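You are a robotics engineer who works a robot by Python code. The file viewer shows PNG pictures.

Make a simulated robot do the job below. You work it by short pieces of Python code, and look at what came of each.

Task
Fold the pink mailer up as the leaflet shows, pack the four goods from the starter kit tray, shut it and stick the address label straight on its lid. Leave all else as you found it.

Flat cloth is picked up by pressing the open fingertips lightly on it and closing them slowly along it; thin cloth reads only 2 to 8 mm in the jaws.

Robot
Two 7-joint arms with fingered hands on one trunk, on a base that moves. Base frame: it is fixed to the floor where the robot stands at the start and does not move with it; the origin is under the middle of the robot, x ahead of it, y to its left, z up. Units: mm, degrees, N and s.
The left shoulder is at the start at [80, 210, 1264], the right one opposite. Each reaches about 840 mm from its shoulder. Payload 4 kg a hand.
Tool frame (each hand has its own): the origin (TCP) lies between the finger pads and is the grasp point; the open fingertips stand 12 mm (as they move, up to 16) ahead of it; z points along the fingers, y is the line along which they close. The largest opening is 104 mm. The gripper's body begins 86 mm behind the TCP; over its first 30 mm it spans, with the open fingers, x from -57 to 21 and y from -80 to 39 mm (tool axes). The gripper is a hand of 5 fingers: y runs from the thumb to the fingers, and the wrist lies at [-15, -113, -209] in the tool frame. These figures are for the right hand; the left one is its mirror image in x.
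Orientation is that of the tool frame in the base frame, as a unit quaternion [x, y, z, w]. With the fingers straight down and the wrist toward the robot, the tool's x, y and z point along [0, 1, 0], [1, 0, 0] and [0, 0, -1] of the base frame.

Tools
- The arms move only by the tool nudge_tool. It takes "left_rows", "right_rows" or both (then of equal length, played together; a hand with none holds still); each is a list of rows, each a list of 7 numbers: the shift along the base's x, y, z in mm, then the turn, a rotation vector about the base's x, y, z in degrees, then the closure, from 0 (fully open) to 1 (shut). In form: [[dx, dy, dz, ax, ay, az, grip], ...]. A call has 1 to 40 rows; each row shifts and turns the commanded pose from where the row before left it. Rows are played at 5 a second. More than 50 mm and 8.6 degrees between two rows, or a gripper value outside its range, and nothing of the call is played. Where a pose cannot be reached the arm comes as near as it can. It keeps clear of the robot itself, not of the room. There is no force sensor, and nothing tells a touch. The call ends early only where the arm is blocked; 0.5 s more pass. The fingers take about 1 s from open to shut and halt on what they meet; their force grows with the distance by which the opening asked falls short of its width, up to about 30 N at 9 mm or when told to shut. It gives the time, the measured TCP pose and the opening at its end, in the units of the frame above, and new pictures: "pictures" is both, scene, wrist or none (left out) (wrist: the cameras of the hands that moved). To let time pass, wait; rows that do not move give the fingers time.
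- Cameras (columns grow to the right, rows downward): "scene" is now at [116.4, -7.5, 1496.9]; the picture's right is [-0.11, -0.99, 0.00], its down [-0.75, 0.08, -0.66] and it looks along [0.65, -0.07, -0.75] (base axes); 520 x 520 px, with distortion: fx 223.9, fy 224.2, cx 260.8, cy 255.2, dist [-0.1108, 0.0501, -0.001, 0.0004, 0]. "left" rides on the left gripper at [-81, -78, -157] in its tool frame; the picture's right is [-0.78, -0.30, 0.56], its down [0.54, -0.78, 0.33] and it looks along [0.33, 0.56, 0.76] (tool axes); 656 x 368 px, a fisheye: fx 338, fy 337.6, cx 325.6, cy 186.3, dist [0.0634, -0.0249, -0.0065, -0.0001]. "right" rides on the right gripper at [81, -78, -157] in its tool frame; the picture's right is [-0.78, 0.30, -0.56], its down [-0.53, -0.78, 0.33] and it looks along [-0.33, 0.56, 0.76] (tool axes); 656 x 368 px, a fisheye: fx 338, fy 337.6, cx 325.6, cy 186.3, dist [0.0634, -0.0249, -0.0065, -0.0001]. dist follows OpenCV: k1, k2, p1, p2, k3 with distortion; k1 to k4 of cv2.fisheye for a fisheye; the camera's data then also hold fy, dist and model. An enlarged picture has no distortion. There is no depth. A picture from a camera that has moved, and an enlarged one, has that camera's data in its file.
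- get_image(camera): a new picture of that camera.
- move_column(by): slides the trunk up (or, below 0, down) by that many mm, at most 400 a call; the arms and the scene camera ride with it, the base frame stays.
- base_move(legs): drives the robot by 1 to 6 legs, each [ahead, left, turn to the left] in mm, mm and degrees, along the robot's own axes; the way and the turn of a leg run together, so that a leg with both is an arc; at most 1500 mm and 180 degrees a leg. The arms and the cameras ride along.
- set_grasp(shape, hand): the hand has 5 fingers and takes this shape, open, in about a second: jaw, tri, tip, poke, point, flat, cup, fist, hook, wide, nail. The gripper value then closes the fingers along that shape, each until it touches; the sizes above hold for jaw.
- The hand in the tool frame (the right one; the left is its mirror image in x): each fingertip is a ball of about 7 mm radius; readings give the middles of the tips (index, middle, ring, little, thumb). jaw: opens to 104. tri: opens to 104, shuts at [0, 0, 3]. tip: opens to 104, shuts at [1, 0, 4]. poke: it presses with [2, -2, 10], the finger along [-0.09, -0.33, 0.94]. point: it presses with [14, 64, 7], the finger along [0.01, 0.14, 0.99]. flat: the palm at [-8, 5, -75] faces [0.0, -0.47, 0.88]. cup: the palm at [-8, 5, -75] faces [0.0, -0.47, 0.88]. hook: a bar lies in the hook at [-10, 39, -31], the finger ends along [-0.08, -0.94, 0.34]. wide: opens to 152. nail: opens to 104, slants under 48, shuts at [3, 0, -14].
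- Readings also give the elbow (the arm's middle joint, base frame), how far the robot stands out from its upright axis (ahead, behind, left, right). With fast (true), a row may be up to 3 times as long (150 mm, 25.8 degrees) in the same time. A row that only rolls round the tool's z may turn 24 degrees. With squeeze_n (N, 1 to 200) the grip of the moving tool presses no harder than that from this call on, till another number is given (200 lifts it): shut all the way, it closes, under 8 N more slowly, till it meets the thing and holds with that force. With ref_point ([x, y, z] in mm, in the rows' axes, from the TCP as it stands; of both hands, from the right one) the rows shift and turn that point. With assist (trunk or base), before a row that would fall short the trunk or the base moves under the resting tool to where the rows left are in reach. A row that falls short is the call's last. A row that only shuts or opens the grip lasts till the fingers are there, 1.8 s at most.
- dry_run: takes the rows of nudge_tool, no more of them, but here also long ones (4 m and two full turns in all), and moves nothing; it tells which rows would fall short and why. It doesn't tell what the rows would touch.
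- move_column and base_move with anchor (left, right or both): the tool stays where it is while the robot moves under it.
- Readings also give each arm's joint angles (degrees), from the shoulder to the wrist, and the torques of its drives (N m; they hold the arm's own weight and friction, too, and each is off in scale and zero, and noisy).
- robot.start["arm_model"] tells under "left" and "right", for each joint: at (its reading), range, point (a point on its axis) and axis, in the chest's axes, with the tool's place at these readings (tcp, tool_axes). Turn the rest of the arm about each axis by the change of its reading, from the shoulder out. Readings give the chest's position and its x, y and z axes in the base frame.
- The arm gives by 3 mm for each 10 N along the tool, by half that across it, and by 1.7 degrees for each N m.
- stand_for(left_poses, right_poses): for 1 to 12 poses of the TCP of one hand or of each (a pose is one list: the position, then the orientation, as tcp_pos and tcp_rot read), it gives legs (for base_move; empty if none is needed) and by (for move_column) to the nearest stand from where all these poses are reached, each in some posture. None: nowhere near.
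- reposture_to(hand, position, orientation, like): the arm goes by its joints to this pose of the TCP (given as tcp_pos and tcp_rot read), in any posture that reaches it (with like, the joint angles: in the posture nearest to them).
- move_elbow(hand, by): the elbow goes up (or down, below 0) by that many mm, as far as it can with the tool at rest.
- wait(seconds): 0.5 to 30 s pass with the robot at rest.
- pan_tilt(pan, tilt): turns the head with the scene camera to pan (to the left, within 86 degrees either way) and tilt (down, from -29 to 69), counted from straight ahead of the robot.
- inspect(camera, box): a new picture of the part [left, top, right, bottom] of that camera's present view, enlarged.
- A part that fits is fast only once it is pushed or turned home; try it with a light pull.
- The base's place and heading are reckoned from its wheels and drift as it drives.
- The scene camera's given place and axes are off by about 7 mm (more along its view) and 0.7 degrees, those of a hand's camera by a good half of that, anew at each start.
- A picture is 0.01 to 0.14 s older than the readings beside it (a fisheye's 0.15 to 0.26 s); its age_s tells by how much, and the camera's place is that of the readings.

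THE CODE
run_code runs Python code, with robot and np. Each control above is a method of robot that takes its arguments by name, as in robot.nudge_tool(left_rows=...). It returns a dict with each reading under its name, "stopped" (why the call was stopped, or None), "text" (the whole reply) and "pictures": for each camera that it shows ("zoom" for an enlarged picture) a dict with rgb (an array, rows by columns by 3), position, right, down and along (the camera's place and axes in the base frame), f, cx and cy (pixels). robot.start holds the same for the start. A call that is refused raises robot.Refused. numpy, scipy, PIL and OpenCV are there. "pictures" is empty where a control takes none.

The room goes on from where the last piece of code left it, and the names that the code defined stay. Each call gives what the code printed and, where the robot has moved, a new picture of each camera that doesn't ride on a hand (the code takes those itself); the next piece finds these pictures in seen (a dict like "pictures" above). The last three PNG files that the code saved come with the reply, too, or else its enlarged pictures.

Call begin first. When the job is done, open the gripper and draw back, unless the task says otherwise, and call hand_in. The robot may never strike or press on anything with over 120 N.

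Request:
begin()

```text
The code runs in /workdir/runs/start0.
t: 0.0
left_tcp_pos: [431.5, 533.4, 1087.9]
left_tcp_rot: [0.707, 0.707, -0.001, 0.0]
left_width: 103.5
left_shape: jaw
left_fingertips: [[-5.9, 58.1, 3.3], [11.1, 58.5, 3.6], [27.5, 59.2, -0.1], [42.9, 57.1, -18.8], [-0.2, -59.2, 1.7]]
left_joint angles: [78.7, 58.4, -36.1, 85.7, 57.9, -96.4, -21.3]
left_joint torques: [0.11, 14.45, 5.07, 0.85, 0.22, 1.15, -0.07]
left_elbow: [115.8, 455.3, 1096.7]
right_tcp_pos: [498.6, -204.3, 1086.2]
right_tcp_rot: [0.708, 0.706, 0.0, 0.0]
right_width: 103.7
right_shape: jaw
right_fingertips: [[6.0, 58.1, 3.3], [-10.7, 58.3, 4.1], [-27.4, 59.0, -0.8], [-43.1, 56.8, -19.3], [0.6, -59.2, 2.0]]
right_joint angles: [5.3, 40.3, -4.1, 111.5, 3.8, -114.5, 1.6]
right_joint torques: [-1.12, 9.27, 0.03, 3.09, 0.31, 1.1, -0.17]
right_elbow: [258.4, -224.8, 1021.5]
trunk travel left (down, up): [-639.0, 201.0]
robot x, y, heading: [1.3, -0.7, -0.0]
stands out: [575.0, 270.0, 595.0, 279.0]
chest position: [2.9, 0.9, 1264.4]
chest axes: [[1.0, 0.0, -0.0022], [0.0, 1.0, -0.0011], [0.0022, 0.0011, 1.0]]
head pan, tilt: [-6.3, 48.7]
at 0 s; pictures: scene
```

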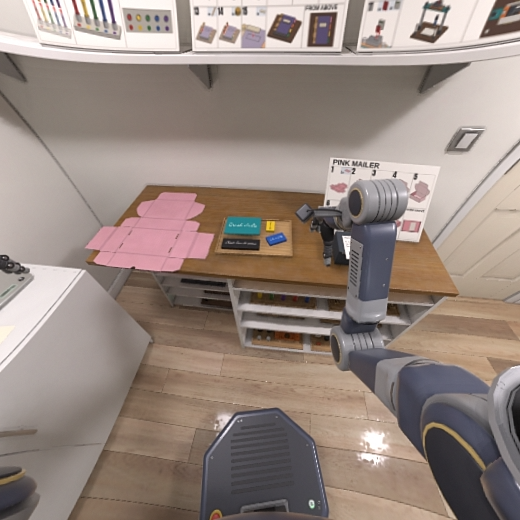

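```python
import numpy as np, os
from PIL import Image
print(robot.start.keys())
print(robot.start['arm_model'])
def save(p,name):
    Image.fromarray(p['rgb'] if isinstance(p,dict) else p).save(name)
r=robot.inspect(camera='scene',box=[320,145,450,255]); print(r['text']); save(r['pictures']['zoom'],'a.png')
r=robot.inspect(camera='scene',box=[75,165,225,290]); save(r['pictures']['zoom'],'b.png')
r=robot.inspect(camera='scene',box=[205,190,365,290]); save(r['pictures']['zoom'],'c.png')
```

```text
dict_keys(['stopped', 'text', 't', 'left_tcp_pos', 'left_tcp_rot', 'left_width', 'left_shape', 'left_fingertips', 'left_joint angles', 'left_joint torques', 'left_elbow', 'right_tcp_pos', 'right_tcp_rot', 'right_width', 'right_shape', 'right_fingertips', 'right_joint angles', 'right_joint torques', 'right_elbow', 'trunk travel left (down, up)', 'robot x, y, heading', 'stands out', 'chest position', 'chest axes', 'head pan, tilt', 'pictures', 'arm_model'])
{'left': {'at': [78.69, 58.41, -36.11, 85.72, 57.88, -96.4, -21.3], 'range': [[-107.0, 107.0], [-66.0, 124.0], [-147.0, 147.0], [2.0, 147.0], [-164.0, 164.0], [-115.0, 115.0], [-172.0, 172.0]], 'point': [[77.0, 208.5, 70.5], [77.2, 208.6, 0.5], [92.3, 283.8, -46.5], [114.4, 453.4, -170.1], [176.4, 471.7, -96.3], [313.1, 545.2, 36.1], [355.4, 545.3, -19.6]], 'axis': [[-0.0022, -0.0011, 1.0], [0.9806, -0.1961, 0.002], [-0.1682, -0.8359, 0.5225], [0.7328, -0.4606, -0.5009], [-0.67, -0.3602, -0.6491], [0.2892, -0.932, 0.2186], [-0.6047, -0.0008, 0.7964]], 'slides': [False, False, False, False, False, False, False], 'tcp': [427.3, 530.5, -172.7], 'tool_axes': [[0.0001, 1.0, 0.0012], [1.0, -0.0001, 0.0037], [0.0037, 0.0012, -1.0]]}, 'right': {'at': [5.32, 40.25, -4.13, 111.47, 3.78, -114.45, 1.56], 'range': [[-107.0, 107.0], [-66.0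, 124.0], [-147.0, 147.0], [2.0, 147.0], [-164.0, 164.0], [-115.0, 115.0], [-172.0, 172.0]], 'point': [[77.0, -211.5, 70.0], [77.2, -211.4, 0.0], [135.2, -216.7, -68.5], [255.4, -229.1, -241.4], [283.3, -225.9, -147.5], [380.1, -221.4, 32.1], [422.4, -221.4, -23.6]], 'axis': [[0.0022, 0.0011, -1.0], [-0.0928, -0.9957, -0.0013], [0.6451, -0.0591, -0.7618], [-0.0378, -0.9983, 0.0454], [0.4741, 0.0221, 0.8802], [0.0202, -0.9997, 0.0142], [0.6051, 0.0009, -0.7961]], 'slides': [False, False, False, False, False, False, False], 'tcp': [494.4, -206.1, -176.6], 'tool_axes': [[0.0016, 1.0, 0.0023], [1.0, -0.0016, 0.0041], [0.0041, 0.0023, -1.0]]}}
3.68 times; it has an f, cx and cy of its own
at 0 s; pictures: a.png, b.png, c.png
```

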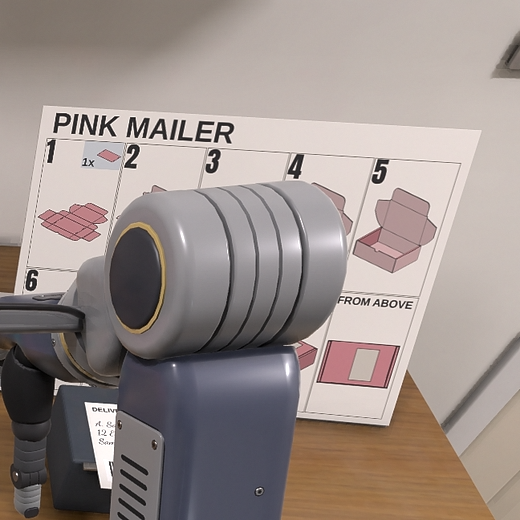

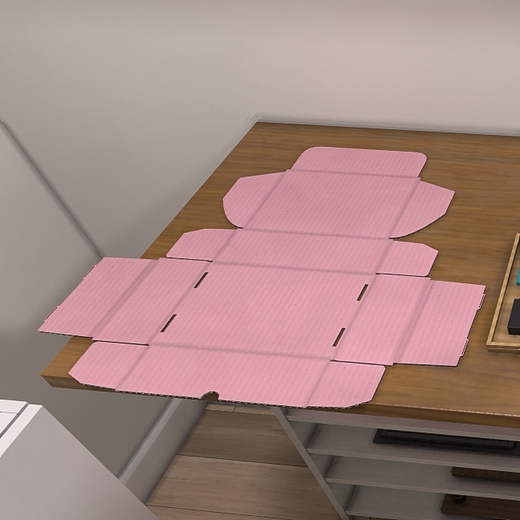

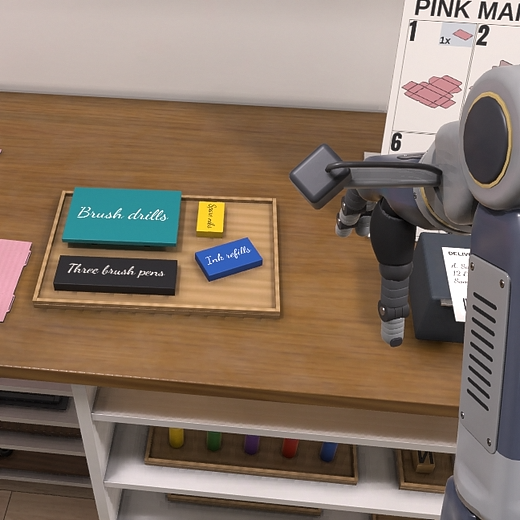

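```python
rows=[[-15,-40,0,0,0,0,0]]*9
print(robot.dry_run(right_rows=rows)['text'])
r=robot.nudge_tool(right_rows=rows,pictures='both'); print(r['text'])
save(r['pictures']['right'],'b.png')
r=robot.inspect(camera='scene',box=[320,145,450,255]); print(r['text']); save(r['pictures']['zoom'],'a.png')
r=robot.get_image(camera='left'); save(r['pictures']['left'],'c.png')
```

```text
every row is in reach
right fingertips at the last pose, as now bent (base frame): [[421.0, -559.0, 1083.0], [422.0, -576.0, 1082.0], [422.0, -593.0, 1086.0], [420.0, -608.0, 1105.0], [304.0, -565.0, 1084.0]]
t: 3.1
left_tcp_pos: [432.1, 531.7, 1088.9]
left_tcp_rot: [0.707, 0.707, -0.001, 0.0]
left_width: 103.5
left_shape: jaw
left_fingertips: [[-5.9, 58.1, 3.3], [11.1, 58.5, 3.6], [27.5, 59.2, -0.1], [42.9, 57.1, -18.8], [-0.2, -59.2, 1.7]]
left_joint angles: [78.6, 58.5, -36.1, 85.5, 57.9, -96.3, -21.3]
left_joint torques: [-0.12, 15.04, 4.63, 0.54, 0.29, 1.14, -0.1]
left_elbow: [115.8, 455.3, 1096.7]
right_tcp_pos: [362.0, -561.3, 1088.9]
right_tcp_rot: [0.708, 0.706, -0.001, -0.001]
right_width: 103.7
right_shape: jaw
right_fingertips: [[6.0, 58.1, 3.3], [-10.7, 58.3, 4.1], [-27.4, 59.0, -0.8], [-43.1, 56.8, -19.3], [0.6, -59.2, 2.0]]
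right_joint angles: [83.4, 54.4, -26.1, 87.8, 56.6, -105.2, -31.1]
right_joint torques: [-0.48, 11.64, 2.25, 3.02, 0.8, 0.9, -0.16]
right_elbow: [97.6, -444.9, 1076.7]
right joints allow a turn about the tool's z of: [80.0, -100.0]
trunk travel left (down, up): [-639.0, 201.0]
robot x, y, heading: [1.3, -0.7, -0.0]
stands out: [508.0, 270.0, 595.0, 625.0]
chest position: [1.3, -0.7, 1264.8]
chest axes: [[1.0, 0.0, -0.0017], [0.0, 1.0, 0.0], [0.0017, 0.0, 1.0]]
head pan, tilt: [-6.3, 48.7]
3.68 times; it has an f, cx and cy of its own
at 3 s; pictures: scene, b.png, a.png, c.png
```

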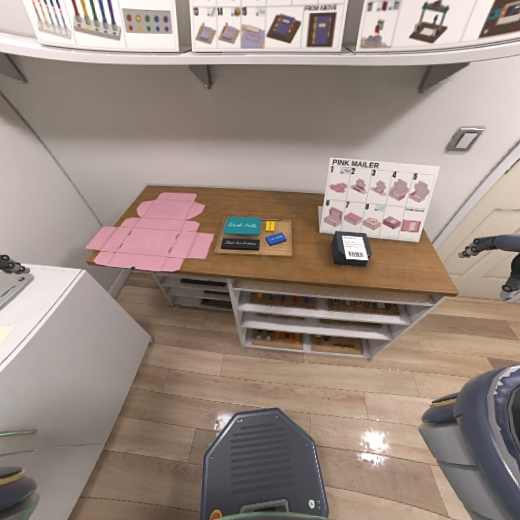

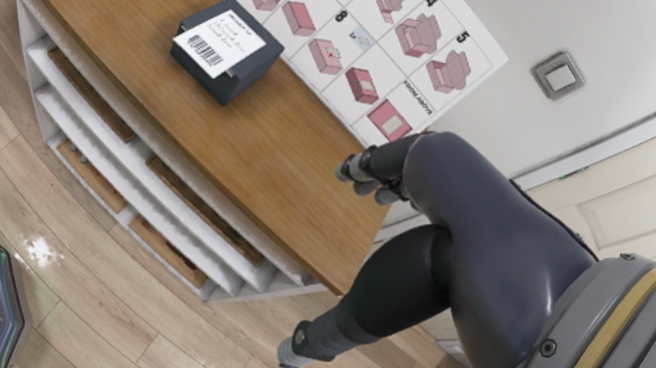

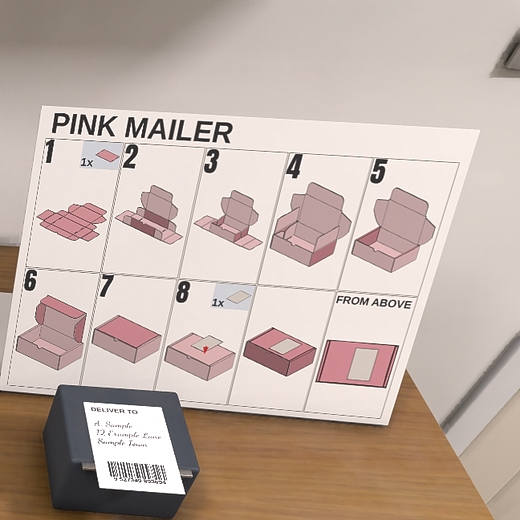

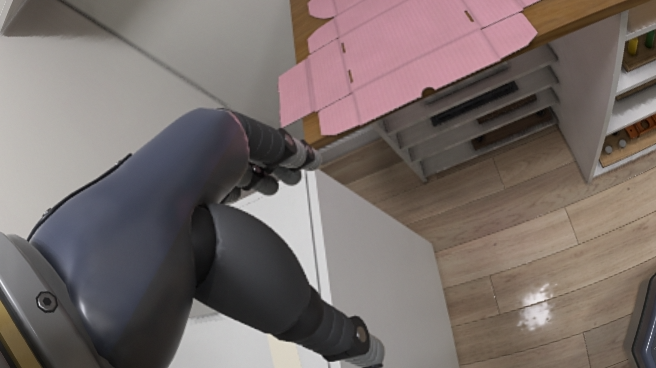

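```python
def zoom(cam,box,name,up=2):
    r=robot.inspect(camera=cam,box=box); p=r['pictures']['zoom']
    im=Image.fromarray(p['rgb']); 
    if up!=1: im=im.resize((int(im.width*up),int(im.height*up)),Image.BICUBIC)
    im.save(name); return p
zoom('scene',[322,165,392,235],'a.png')
zoom('scene',[368,168,438,238],'b.png')
r=robot.pan_tilt(pan=40,tilt=45); save(r['pictures']['scene'],'c.png')
```

```text
at 5 s; pictures: scene, a.png, b.png, c.png
```

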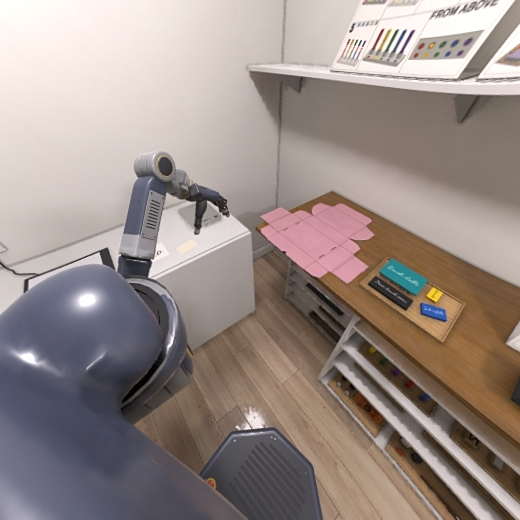

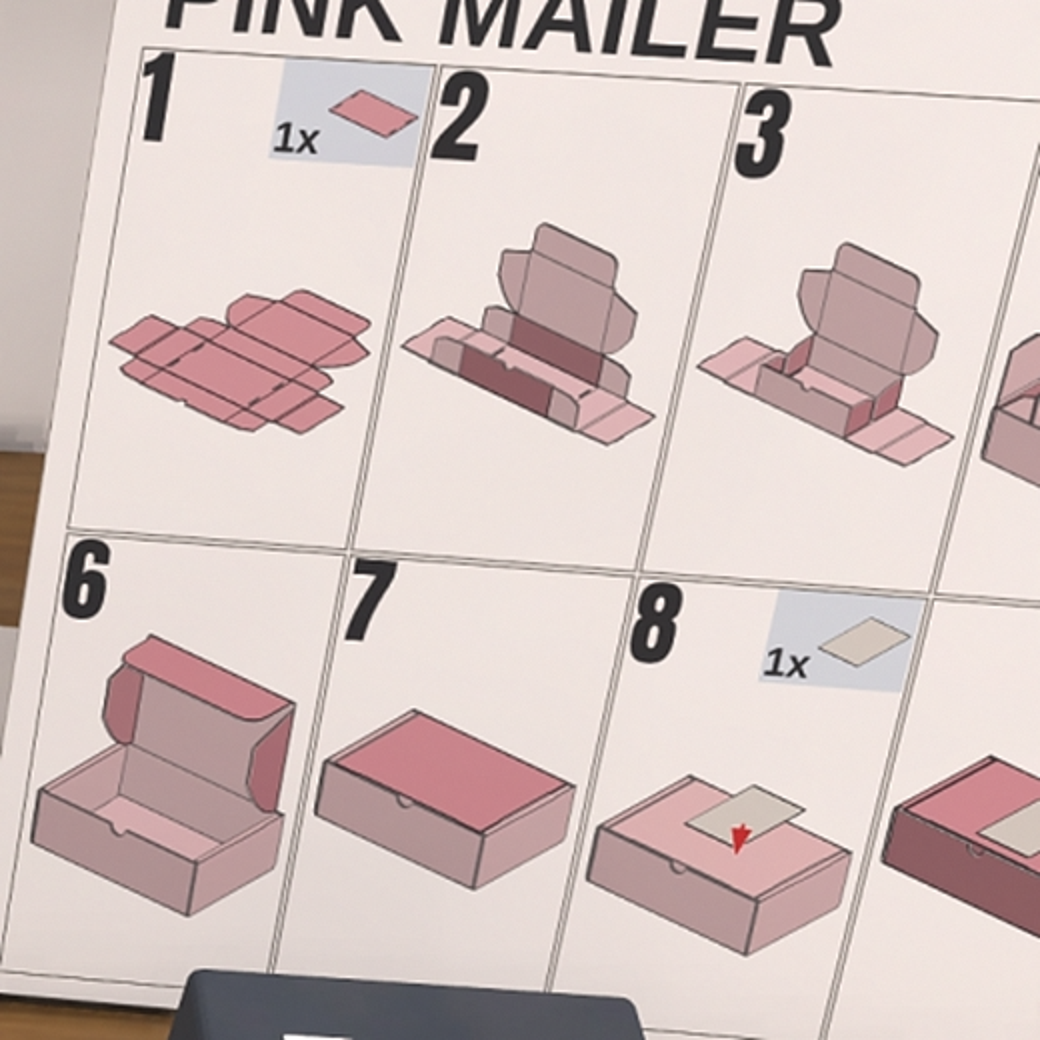

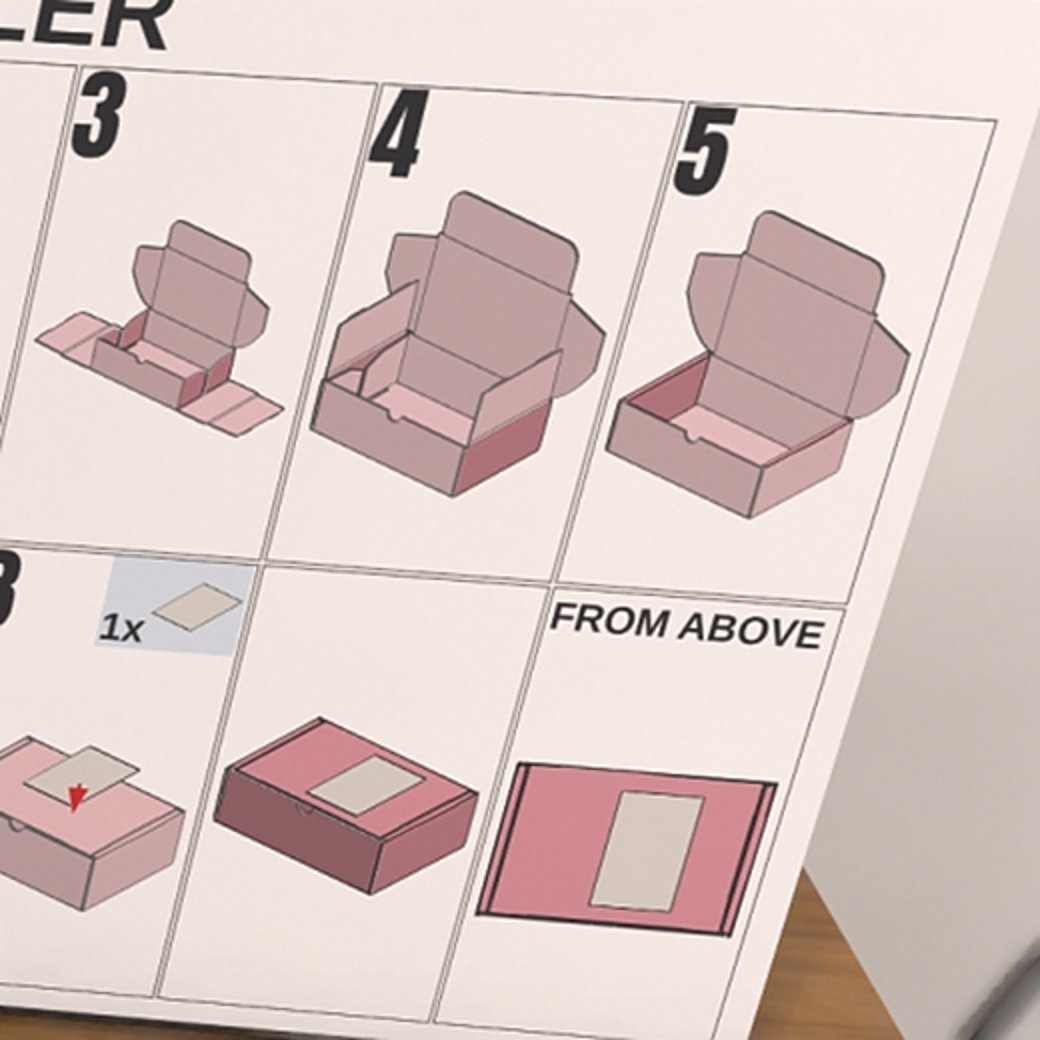

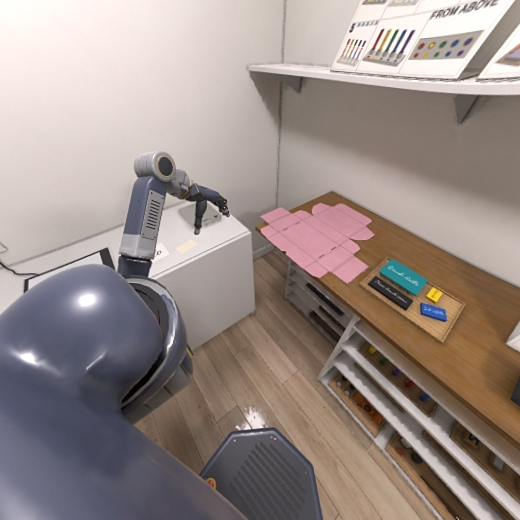

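```python
import cv2
from scipy.spatial.transform import Rotation as Rot
r=robot.pan_tilt(pan=10,tilt=45)
p=r['pictures']['scene']
print({k:v for k,v in p.items() if k!='rgb'})
pl=robot.get_image(camera='left')['pictures']['left']
print({k:v for k,v in pl.items() if k!='rgb'})
pz=zoom('scene',[130,170,290,300],'a.png')
print({k:v for k,v in pz.items() if k!='rgb'})
print(os.getcwd(), os.listdir('.'))
```

```text
{'position': array([ 118.1,   15.3, 1502.5]), 'right': array([ 1.753e-01, -9.845e-01, -3.000e-04]), 'down': array([-0.6984, -0.1242, -0.7049]), 'along': array([ 0.6939,  0.1238, -0.7093]), 'f': 223.9, 'cx': 260.8, 'cy': 255.2, 'fy': 224.2, 'dist': array([-0.1108,  0.0501, -0.001 ,  0.0004,  0.    ]), 'model': 'radial', 'age_s': 0.041}
{'position': array([ 354.7,  451.8, 1246.9]), 'right': array([-0.2982, -0.777 , -0.5544]), 'down': array([-0.7765,  0.5353, -0.3324]), 'along': array([ 0.5551,  0.3314, -0.763 ]), 'f': 338.0, 'cx': 325.6, 'cy': 186.3, 'fy': 337.6, 'dist': array([ 0.0634, -0.0249, -0.0065, -0.0001]), 'model': 'fisheye', 'age_s': 0.233}
{'position': array([ 118.1,   15.3, 1502.5]), 'right': array([ 1.753e-01, -9.845e-01, -3.000e-04]), 'down': array([-0.6984, -0.1242, -0.7049]), 'along': array([ 0.6939,  0.1238, -0.7093]), 'f': 698.9, 'cx': 427.2, 'cy': 326.0, 'age_s': 0.041}
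/workdir/runs/start0 ['now.json', '.link', '.new', 'a.png', '.mark', 'c.png', '.shown', 'printed.txt', 'pics', 'b.png']
at 6 s; pictures: scene, a.png
```

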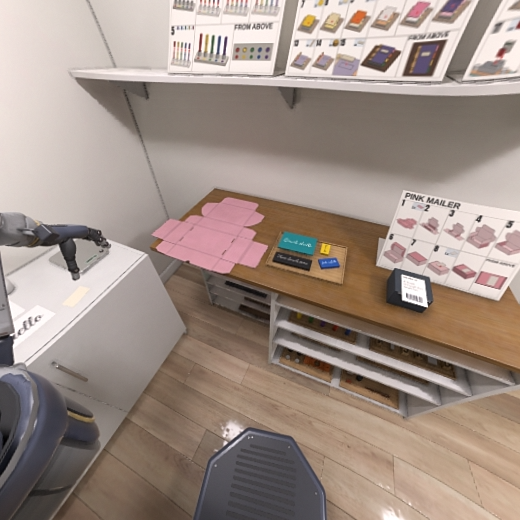

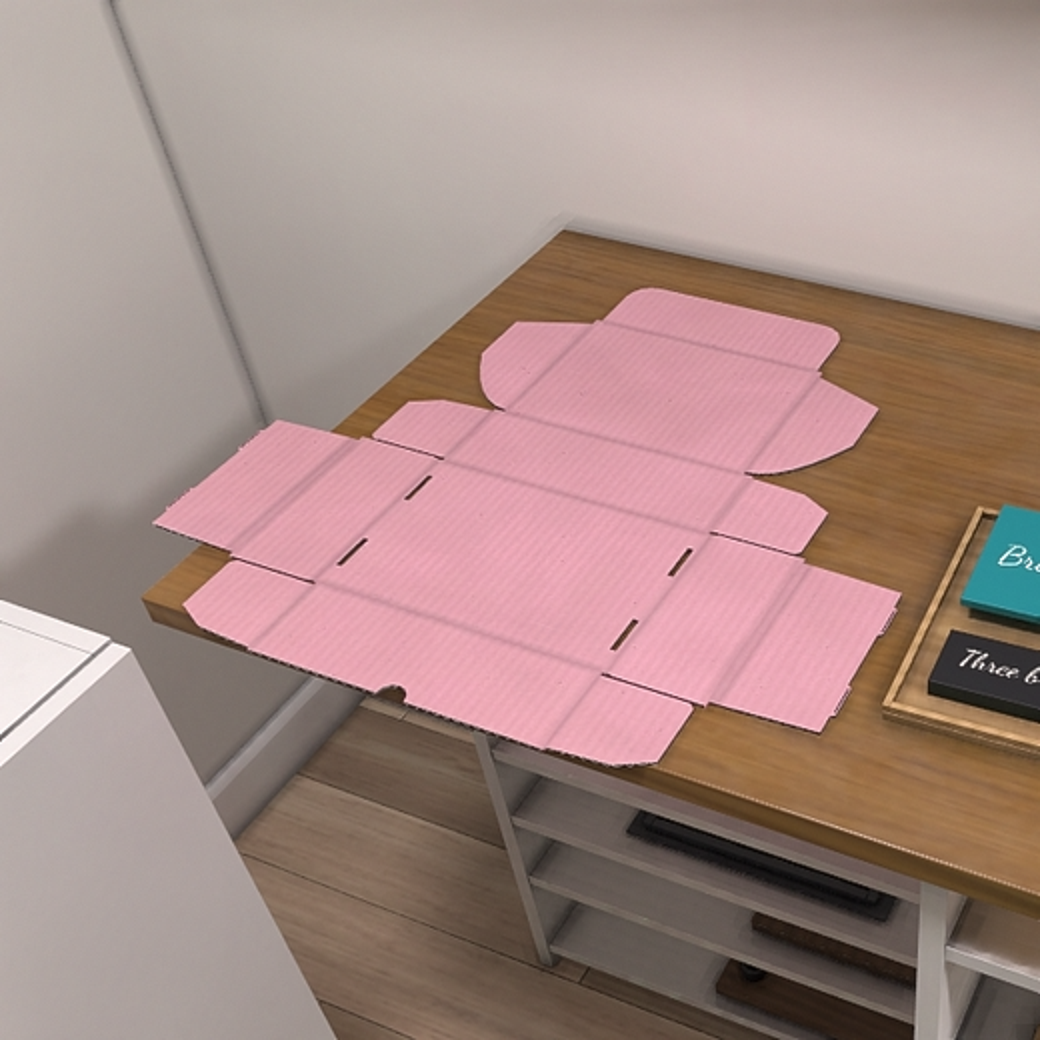

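```python
def ray(p,u,v):
    K=np.array([[p['f'],0,p['cx']],[0,p.get('fy',p['f']),p['cy']],[0,0,1.]])
    pt=np.array([[[u,v]]],float)
    m=p.get('model')
    if m=='fisheye': n=cv2.fisheye.undistortPoints(pt,K,np.array(p['dist'],float))[0,0]
    elif m=='radial': n=cv2.undistortPointsIter(pt,K,np.array(p['dist'],float),None,None,(3,100,1e-8))[0,0]
    else: n=np.array([(u-p['cx'])/p['f'],(v-p['cy'])/p['f']])
    d=n[0]*np.array(p['right'])+n[1]*np.array(p['down'])+np.array(p['along'])
    return np.array(p['position'],float),d/np.linalg.norm(d)
def onz(p,u,v,z):
    o,d=ray(p,u,v); return o+d*(z-o[2])/d[2]
def proj(p,P):
    P=np.atleast_2d(np.array(P,float))-np.array(p['position'])
    c=np.stack([P@np.array(p['right']),P@np.array(p['down']),P@np.array(p['along'])],1)
    K=np.array([[p['f'],0,p['cx']],[0,p.get('fy',p['f']),p['cy']],[0,0,1.]])
    m=p.get('model')
    if m=='fisheye':
        r=np.hypot(c[:,0],c[:,1]); th=np.arctan2(r,c[:,2]); k=p['dist']
        td=th*(1+k[0]*th**2+k[1]*th**4+k[2]*th**6+k[3]*th**8)
        s=td/np.maximum(r,1e-9)
        return np.stack([K[0,0]*c[:,0]*s+K[0,2],K[1,1]*c[:,1]*s+K[1,2]],1)
    if m=='radial':
        return cv2.projectPoints(c,np.zeros(3),np.zeros(3),K,np.array(p['dist'],float))[0][:,0]
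    return np.stack([K[0,0]*c[:,0]/c[:,2]+K[0,2],K[1,1]*c[:,1]/c[:,2]+K[1,2]],1)
def tri(*obs):
    A=np.zeros((3,3));b=np.zeros(3);R=[]
    for p,u,v in obs:
        o,d=ray(p,u,v);M=np.eye(3)-np.outer(d,d);A+=M;b+=M@o;R.append((o,M))
    X=np.linalg.solve(A,b)
    return X,[round(float(np.linalg.norm(M@(X-o))),1) for o,M in R]
np.set_printoptions(precision=1,suppress=True,linewidth=160)
print(tri((pz,395/2,688/2),(pl,428,90)))
print(tri((pz,352/2,551/2),(pl,351,76)))
print(tri((pz,418/2,487/2),(pl,343,47)))
print(tri((pz,624/2,634/2),(pl,469,16)))
save(Image.fromarray(pl['rgb']).resize((1312,736)).__array__(),'a.png')
```

```text
(array([678.7, 416. , 848.5]), [3.6, 3.6])
(array([803.3, 502.8, 847.8]), [5.3, 5.3])
(array([880.8, 485.4, 849.1]), [6.4, 6.4])
(array([754.2, 285.6, 848.8]), [4.9, 4.9])
Traceback (most recent call last):
  File "code5", line 36, in <module>
    save(Image.fromarray(pl['rgb']).resize((1312,736)).__array__(),'a.png')
         ^^^^^^^^^^^^^^^^^^^^^^^^^^^^^^^^^^^^^^^^^^^^^^^^^^^^^^^
AttributeError: 'Image' object has no attribute '__array__'
at 6 s; pictures: none, as the robot has not moved
```

```python
Z=850
pts={'baseFL':(314,582),'baseFR':(604,675),'baseBL':(443,459),'baseBR':(712,533),'frontTL':(247,648),'frontTR':(547,749),
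'backTL':(497,409),'backTR':(750,474),'lidL':(597,321),'lidR':(820,373),'tuckL':(640,288),'tuckR':(838,328),
'sideRF':(708,706),'sideRB':(805,559),'innRF':(822,731),'innRB':(901,592),'sideLF':(230,556),'sideLB':(361,437),'innLF':(153,523),'innLB':(276,420),
'earFR1':(692,704),'earFR2':(660,762),'earBR1':(800,554),'earBR2':(828,515),'wingR1':(878,408),'wingR2':(853,447),'wingL1':(517,322),'wingL2':(481,353),
'tabFL':(142,598),'tabBL':(564,231),'tabF2':(1040,888),'trayFL':(884,712),'trayBL':(978,508)}
for k,(u,v) in pts.items(): print(k,onz(pz,u/2,v/2,Z))
# cabinet corner
print(tri((pz,132/2,649/2),(pl,318,170)))
```

```text
baseFL [758.2 509.7 850. ]
baseFR [707.4 285.2 850. ]
baseBL [905.9 474.6 850. ]
baseBR [857.3 251.1 850. ]
frontTL [689.9 524.6 850. ]
frontTR [640.4 300.8 850. ]
backTL [975. 457. 850.]
backTR [928.8 239.8 850. ]
lidL [1113.1  417.8  850. ]
lidR [1069.4  213.6  850. ]
tuckL [1171.8  396.5  850. ]
tuckR [1138.5  211.5  850. ]
sideRF [692.7 212.1 850. ]
sideRB [841.3 179.7 850. ]
innRF [684.6 136.9 850. ]
innRB [819.3 107.8 850. ]
sideLF [773.4 580.3 850. ]
sideLB [921.2 547.9 850. ]
innLF [797.2 652.8 850. ]
innLB [930.5 623.3 850. ]
earFR1 [692.6 222.5 850. ]
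earFR2 [642.5 229.4 850. ]
earBR1 [845.9 184.2 850. ]
earBR2 [891.7 172.8 850. ]
wingR1 [1029.4  158.7  850. ]
wingR2 [975.5 169.3 850. ]
wingL1 [1099.6  485.   850. ]
wingL2 [1048.7  498.3  850. ]
tabFL [722.4 618.5 850. ]
tabBL [1257.6  495.5  850. ]
tabF2 [590.1  -6.7 850. ]
trayFL [707.1 101.4 850. ]
trayBL [918.8  66.1 850. ]
(array([727.5, 652.8, 789.8]), [0.2, 0.2])
at 6 s; pictures: none, as the robot has not moved
```

```python
p=seen['scene']
for k,(u,v) in {'cabc':(186,333),'cab2':(60,515),'sh1':(270,362),'sh2':(405,418),'sh0':(211,304)}.items(): print(k,onz(p,u,v,0))
for z in (150,250,300):
  print(z,[onz(p,u,v,z) for u,v in [(250,428),(290,436),(210,462),(325,490),(197,515)]])
for z in (790,830,850): print(z,onz(p,150,256,z),onz(p,30,360,z))
for z in (1400,1450,1500): print(z,onz(p,70,72,z),onz(p,450,88,z))
zoom('scene',[0,200,220,420],'a.png')
```

```text
cabc [720.6 667.8   0. ]
cab2 [-156.9  866.4    0. ]
sh1 [631.4  46.3   0. ]
sh2 [ 444.2 -760.     0. ]
sh0 [988.3 567.9   0. ]
150 [array([240.2,  92.3, 150. ]), array([ 242.3, -106.5,  150. ]), array([ 82.4, 246.7, 150. ]), array([  89. , -269.2,  150. ]), array([-66. , 246.2, 150. ])]
250 [array([231.1,  86.6, 250. ]), array([233.1, -97.5, 250. ]), array([ 85.1, 229.6, 250. ]), array([  91.1, -248.2,  250. ]), array([-52.4, 229.1, 250. ])]
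300 [array([226.6,  83.7, 300. ]), array([228.6, -93. , 300. ]), array([ 86.4, 221.1, 300. ]), array([  92.2, -237.7,  300. ]), array([-45.6, 220.6, 300. ])]
790 [720.7 639.3 790. ] [222.1 781.3 790. ]
830 [686.9 604.2 830. ] [216.3 738.3 830. ]
850 [670.  586.7 850. ] [213.4 716.8 850. ]
1400 [1243.7 1119.5 1400. ] [1044.8 -419.9 1400. ]
1450 [ 694.6  580.9 1450. ] [ 592.8 -207.6 1450. ]
1500 [ 145.6   42.2 1500. ] [ 140.7    4.7 1500. ]
at 6 s; pictures: a.png
```

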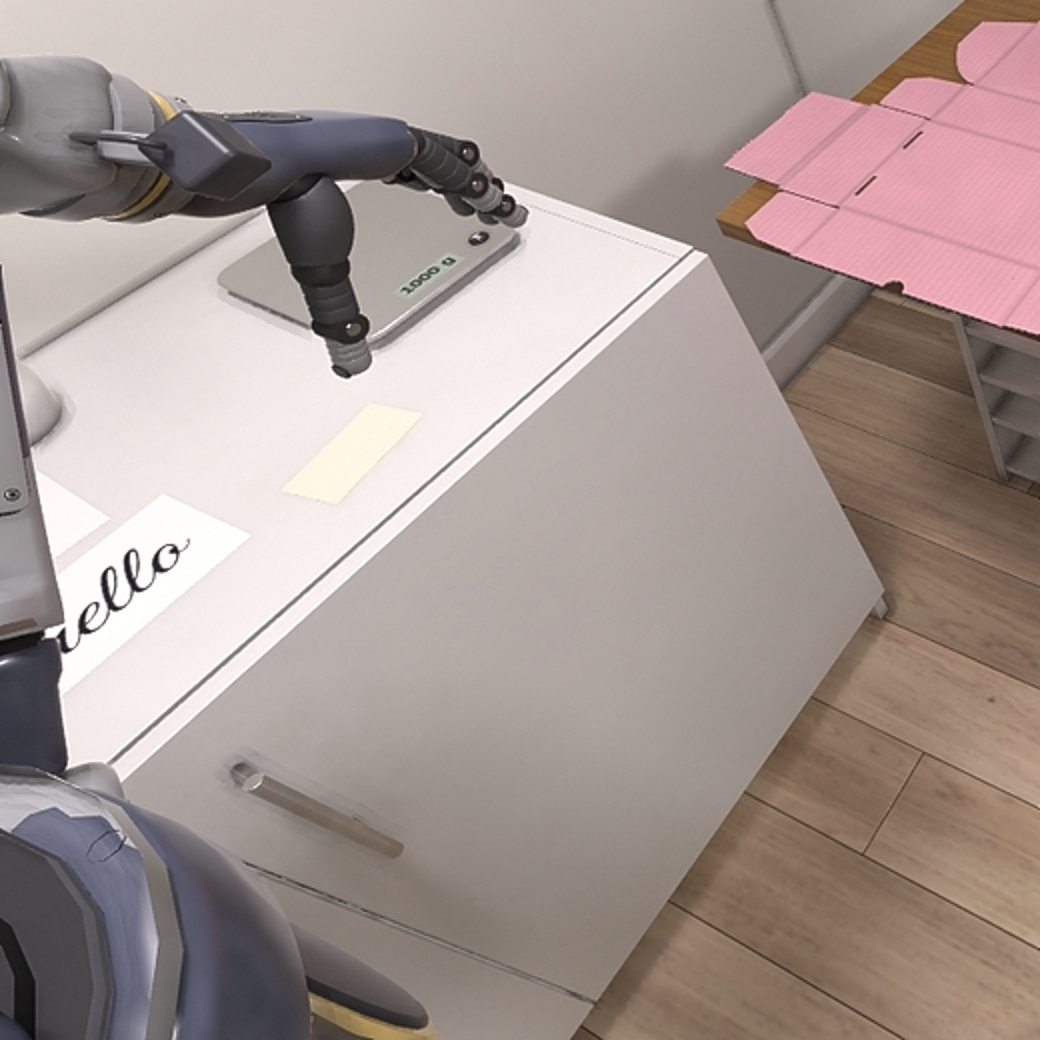

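```python
r=robot.nudge_tool(left_rows=[[-5,-30,0,0,0,0,0]]*9,right_rows=[[3,30,0,0,0,0,0]]*9); print(r['text'])
pshelf0=robot.pan_tilt(pan=0,tilt=10)['pictures']['scene']; save(pshelf0,'b.png')
r=robot.pan_tilt(pan=75,tilt=30)
```

```text
t: 8.8
left_tcp_pos: [387.4, 262.0, 1087.8]
left_tcp_rot: [0.707, 0.707, -0.001, 0.0]
left_width: 103.5
left_shape: jaw
left_fingertips: [[-5.9, 58.1, 3.3], [11.1, 58.5, 3.6], [27.5, 59.2, -0.1], [42.9, 57.1, -18.8], [-0.2, -59.2, 1.7]]
left_joint angles: [74.8, 59.4, -62.5, 132.4, 55.4, -101.1, 35.1]
left_joint torques: [0.23, 9.95, 4.78, -0.4, -0.13, 0.9, -0.13]
left_elbow: [128.9, 461.9, 1105.2]
right_tcp_pos: [389.8, -292.5, 1086.4]
right_tcp_rot: [0.708, 0.706, -0.001, -0.001]
right_width: 103.6
right_shape: jaw
right_fingertips: [[6.0, 58.1, 3.3], [-10.7, 58.3, 4.1], [-27.4, 59.0, -0.8], [-43.1, 56.8, -19.3], [0.6, -59.2, 2.0]]
right_joint angles: [77.9, 54.9, -58.6, 129.6, 55.0, -101.8, 25.6]
right_joint torques: [-1.03, 6.57, 2.92, 0.76, -0.14, 1.0, -0.22]
right_elbow: [113.7, -447.7, 1083.0]
left joints allow a turn about the tool's z of: [170.0, -70.0]
right joints allow a turn about the tool's z of: [70.0, -170.0]
trunk travel left (down, up): [-639.0, 201.0]
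robot x, y, heading: [1.3, -0.7, -0.0]
stands out: [466.0, 270.0, 537.0, 524.0]
chest position: [1.4, -0.7, 1265.1]
chest axes: [[1.0, 0.0, -0.0018], [0.0, 1.0, 0.0], [0.0018, 0.0, 1.0]]
head pan, tilt: [10.1, 45.1]
at 12 s; pictures: scene, b.png
```

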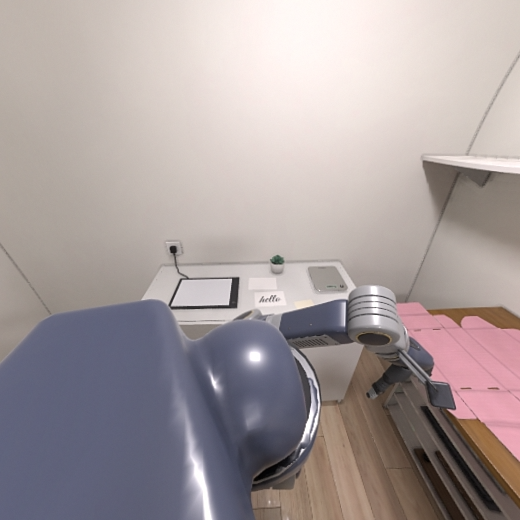

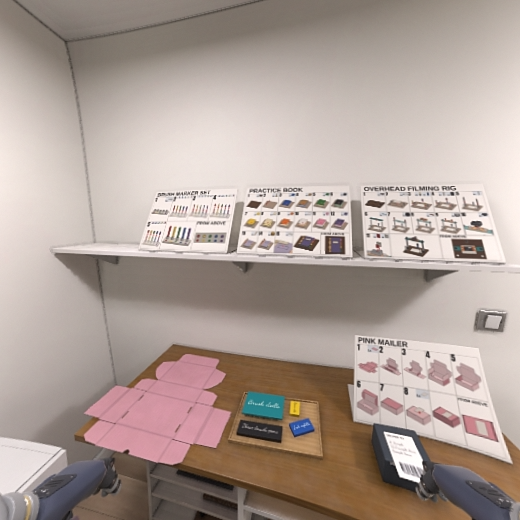

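```python
robot.pan_tilt(pan=0,tilt=50)
r=robot.base_move(legs=[[0,0,-12.4],[200,430,0]]); print(r['text'])
pshelf1=robot.pan_tilt(pan=0,tilt=10)['pictures']['scene']; save(pshelf1,'b.png')
r=robot.pan_tilt(pan=10,tilt=55)
```

```text
t: 17.9
left_tcp_pos: [725.8, 535.4, 1087.4]
left_tcp_rot: [0.782, 0.624, -0.002, 0.0]
left_width: 103.5
left_shape: jaw
left_fingertips: [[-5.9, 58.1, 3.3], [11.1, 58.5, 3.6], [27.5, 59.2, -0.1], [42.9, 57.1, -18.8], [-0.2, -59.2, 1.7]]
left_joint angles: [75.0, 59.4, -62.4, 132.4, 55.5, -101.1, 35.0]
left_joint torques: [-0.15, 9.03, 4.29, -0.74, -0.22, 1.11, -0.1]
left_elbow: [518.3, 785.7, 1106.7]
right_tcp_pos: [604.3, -6.3, 1085.7]
right_tcp_rot: [0.783, 0.622, -0.001, -0.001]
right_width: 103.6
right_shape: jaw
right_fingertips: [[6.0, 58.1, 3.3], [-10.7, 58.3, 4.1], [-27.4, 59.0, -0.8], [-43.1, 56.8, -19.3], [0.6, -59.2, 2.0]]
right_joint angles: [77.9, 54.9, -58.6, 129.5, 55.0, -101.8, 25.6]
right_joint torques: [-0.67, 7.17, 2.92, 1.11, -0.12, 0.98, -0.17]
right_elbow: [297.2, -95.8, 1082.7]
trunk travel left (down, up): [-640.0, 200.0]
robot x, y, heading: [286.5, 363.1, -12.9]
stands out: [466.0, 270.0, 537.0, 523.0]
chest position: [292.1, 364.8, 1264.2]
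chest axes: [[0.9746, -0.2238, -0.0019], [0.2238, 0.9746, -0.0006], [0.002, 0.0002, 1.0]]
head pan, tilt: [0.1, 50.1]
at 21 s; pictures: scene, b.png
```

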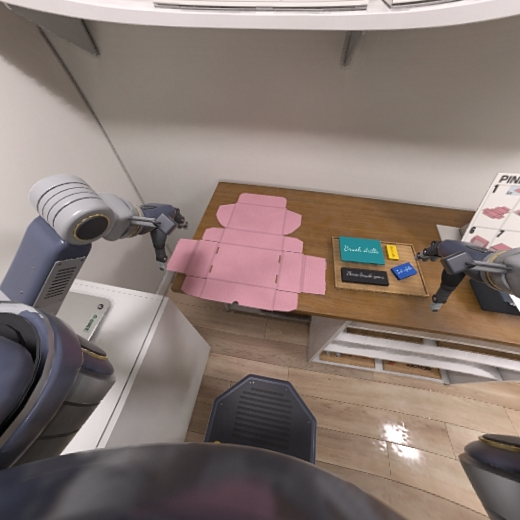

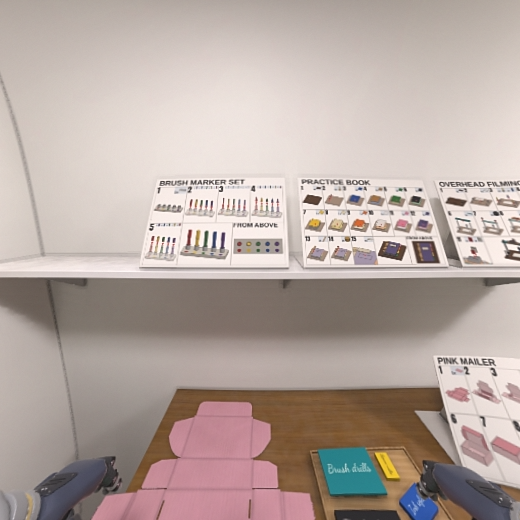

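```python
print(tri((pshelf0,235,253),(pshelf1,289,268)),tri((pshelf0,137,250),(pshelf1,139,267)))
pA=zoom('scene',[160,170,335,335],'a.png')
pB=zoom('scene',[320,200,470,340],'b.png')
pl=robot.get_image(camera='left')['pictures']['left']
def big(p,name,up=2):
    im=Image.fromarray(p['rgb']); im.resize((int(im.width*up),int(im.height*up)),Image.BICUBIC).save(name)
big(pl,'c.png')
```

```text
(array([1041.6,  106.3, 1408.1]), [2.9, 2.9]) (array([1058.5,  532.6, 1423.3]), [2.1, 2.1])
at 21 s; pictures: a.png, b.png, c.png
```

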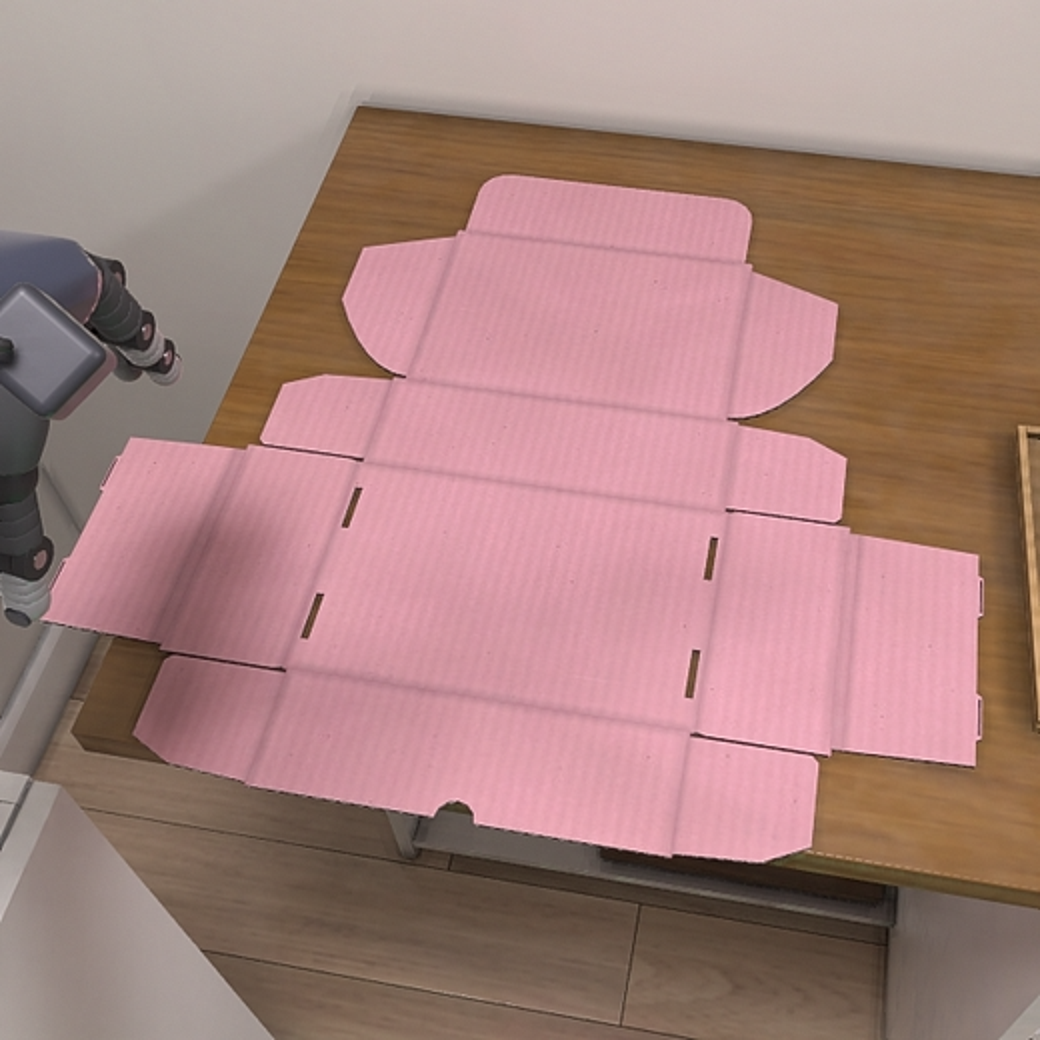

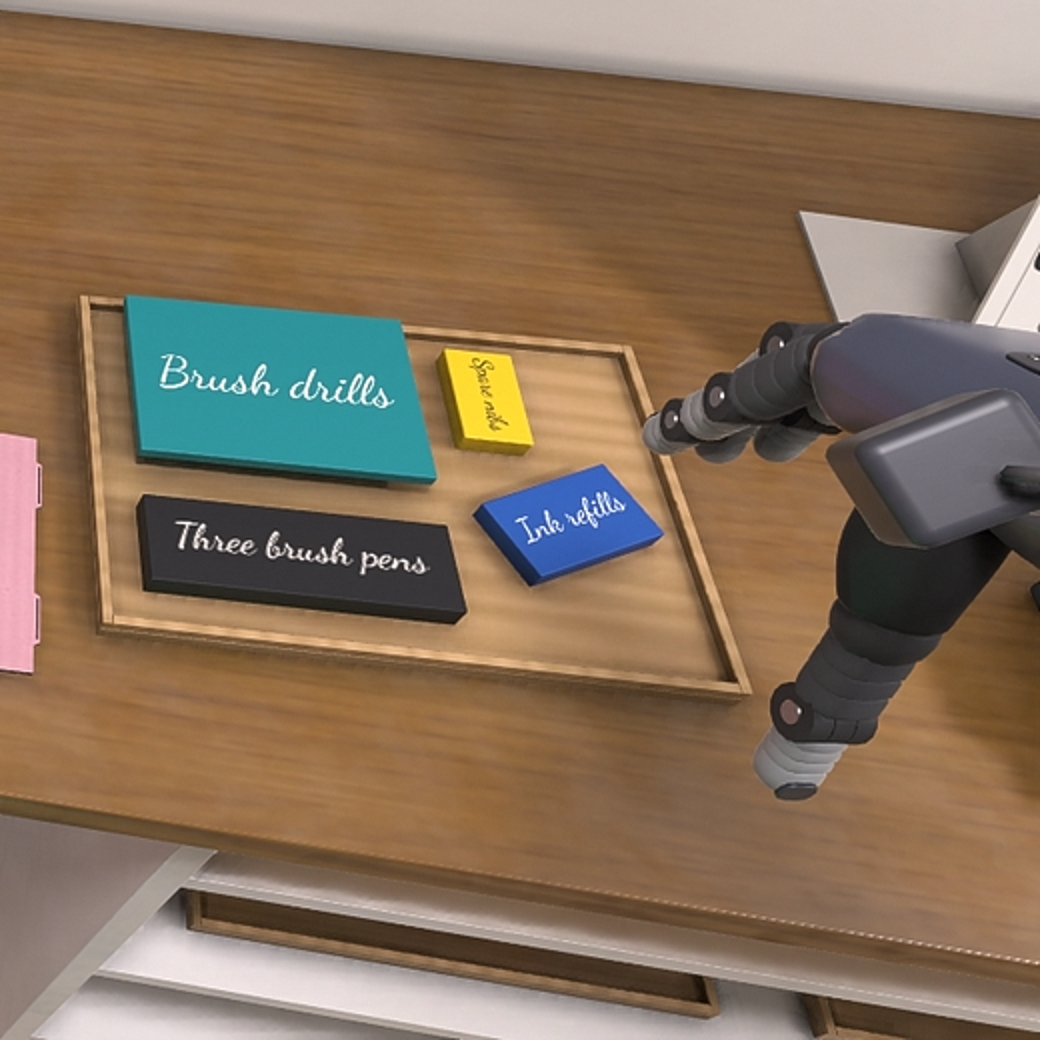

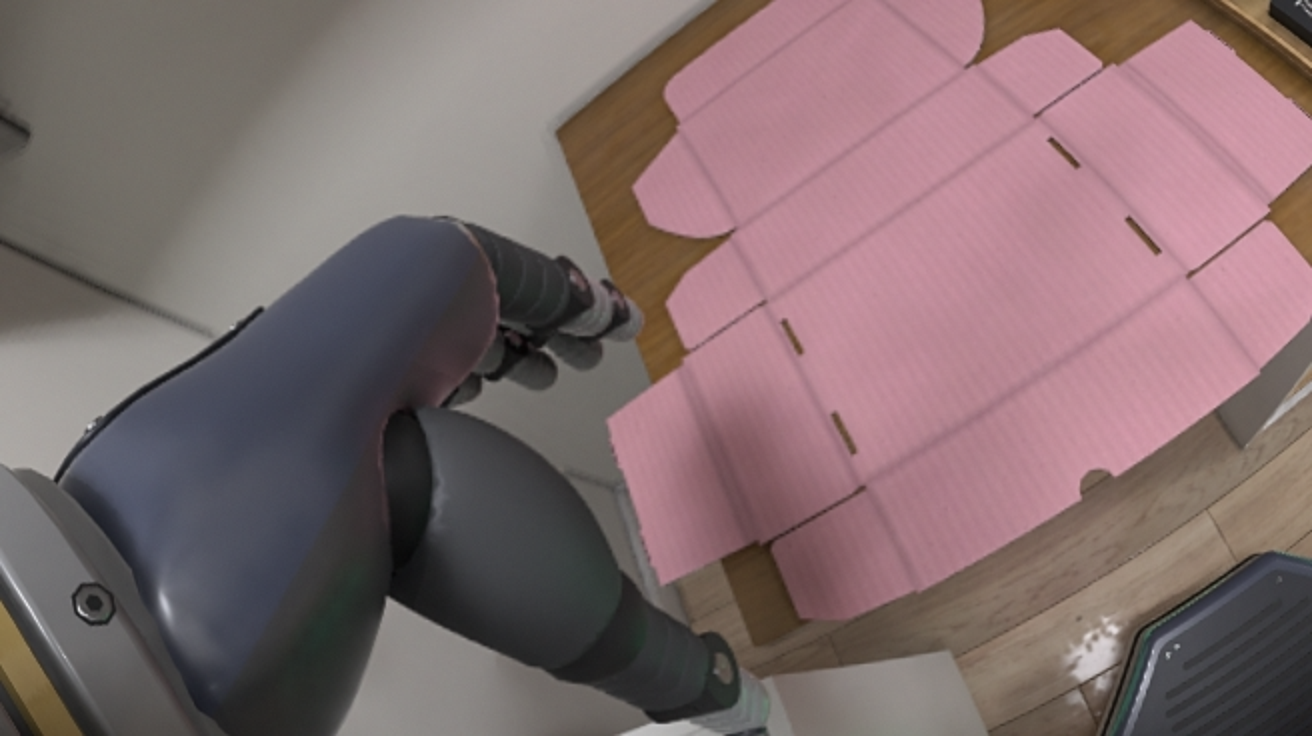

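```python
c0=onz(pA,71/2,732/2,848); c1=onz(pB,1040/2,958/2,848); c2=onz(pA,357/2,107/2,848); c3=onz(pA,1040/2,888/2,848)
print(c0,c1,c2,c3, np.degrees(np.arctan2(*(c2-c0)[1::-1])), np.degrees(np.arctan2(*(c0-c1)[1::-1]))-90)
TH=np.arctan2(*(c0-c1)[1::-1])-np.pi/2
O=np.array([c0[0],c0[1],0.]); RW=Rot.from_euler('z',TH).as_matrix()
def toW(P): return (np.array(P,float)-O)@RW
def toB(P): return np.array(P,float)@RW.T+O
def camW(p):
    q=dict(p); q['position']=toW(p['position'])
    for k in('right','down','along'): q[k]=np.array(p[k])@RW
    return q
A=camW(pA);B=camW(pB)
pts={'baseFL':(287,670),'baseFR':(694,734),'baseBL':(363,460),'baseBR':(728,510),'frontTL':(245,783),'frontTR':(672,857),
'backTL':(393,377),'backTR':(738,422),'lidL':(459,231),'lidR':(752,264),'tuckL':(500,175),'tuckR':(735,199),
'sideRF':(831,756),'sideRB':(850,528),'innRF':(975,766),'innRB':(979,555),'sideLF':(160,649),'sideLB':(249,445),'innLF':(43,621),'innLB':(131,437),
'earFR1':(818,760),'earFR2':(811,846),'earFR3':(767,862),'earBR1':(840,521),'earBR2':(846,458),'earBR3':(810,437),'wingR1':(838,304),'wingR2':(834,360),'wingL1':(363,247),'wingL2':(342,299),
's1':(352,507),'s2':(312,616),'s3':(711,558),'s4':(693,673),'tabR1':(983,580),'tabR2':(983,615),'tabR3':(982,698),'tabR4':(982,738)}
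for k,(u,v) in pts.items(): print(k,onz(A,u/2,v/2,850))
print(toW([286.5,363.1,0]),toW([1041.6,106.3,1408.1]))
for u,v in [(80,296),(628,346),(750,690),(98,627)]: print('tray',onz(B,u/2,v/2,860))
```

```text
[730.  628.5 848. ] [ 529.7 -268.1  848. ] [1269.2  503.4  848. ] [616.3 119.8 848. ] -13.063084023764459 -12.590459518412104
baseFL [  56.1 -105.6  850. ]
baseFR [  55.1 -336.7  850. ]
baseBL [ 209.  -106.8  850. ]
baseBR [ 208.8 -337.9  850. ]
frontTL [ -13.6 -104.5  850. ]
frontTR [ -16.  -334.4  850. ]
backTL [ 280.  -107.3  850. ]
backTR [ 279.7 -336.4  850. ]
lidL [ 425.1 -117.8  850. ]
lidR [ 426.5 -330.4  850. ]
tuckL [ 490.3 -134.   850. ]
tuckR [ 493.1 -311.   850. ]
sideRF [  54.5 -411.2  850. ]
sideRB [ 207.8 -412.5  850. ]
innRF [  61.6 -487.9  850. ]
innRB [ 200.8 -489.7  850. ]
sideLF [ 57.  -30.1 850. ]
sideLB [208.6 -32.  850. ]
innLF [ 63.4  43.2 850. ]
innLB [202.3  44.4 850. ]
earFR1 [  51.  -404.5  850. ]
earFR2 [   1.9 -404.5  850. ]
earFR3 [ -10.5 -382.8  850. ]
earBR1 [ 212.  -406.1  850. ]
earBR2 [ 261.7 -406.8  850. ]
earBR3 [ 275.  -383.1  850. ]
wingR1 [ 397.  -393.1  850. ]
wingR2 [ 344.2 -393.8  850. ]
wingL1 [397.2 -53.8 850. ]
wingL2 [344.2 -53.7 850. ]
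s1 [ 172.3 -110.1  850. ]
s2 [  92.7 -109.   850. ]
s3 [ 171.8 -331.9  850. ]
s4 [  92.5 -331.3  850. ]
tabR1 [ 183.2 -492.   850. ]
tabR2 [ 158.6 -492.1  850. ]
tabR3 [ 103.8 -491.5  850. ]
tabR4 [  79.  -491.6  850. ]
[-375.  -355.7    0. ] [ 417.9 -441.7 1408.1]
tray [ 297.9 -511.2  860. ]
tray [ 312.3 -811.6  860. ]
tray [ 104.6 -820.8  860. ]
tray [  86.4 -516.8  860. ]
at 21 s; pictures: none, as the robot has not moved
```

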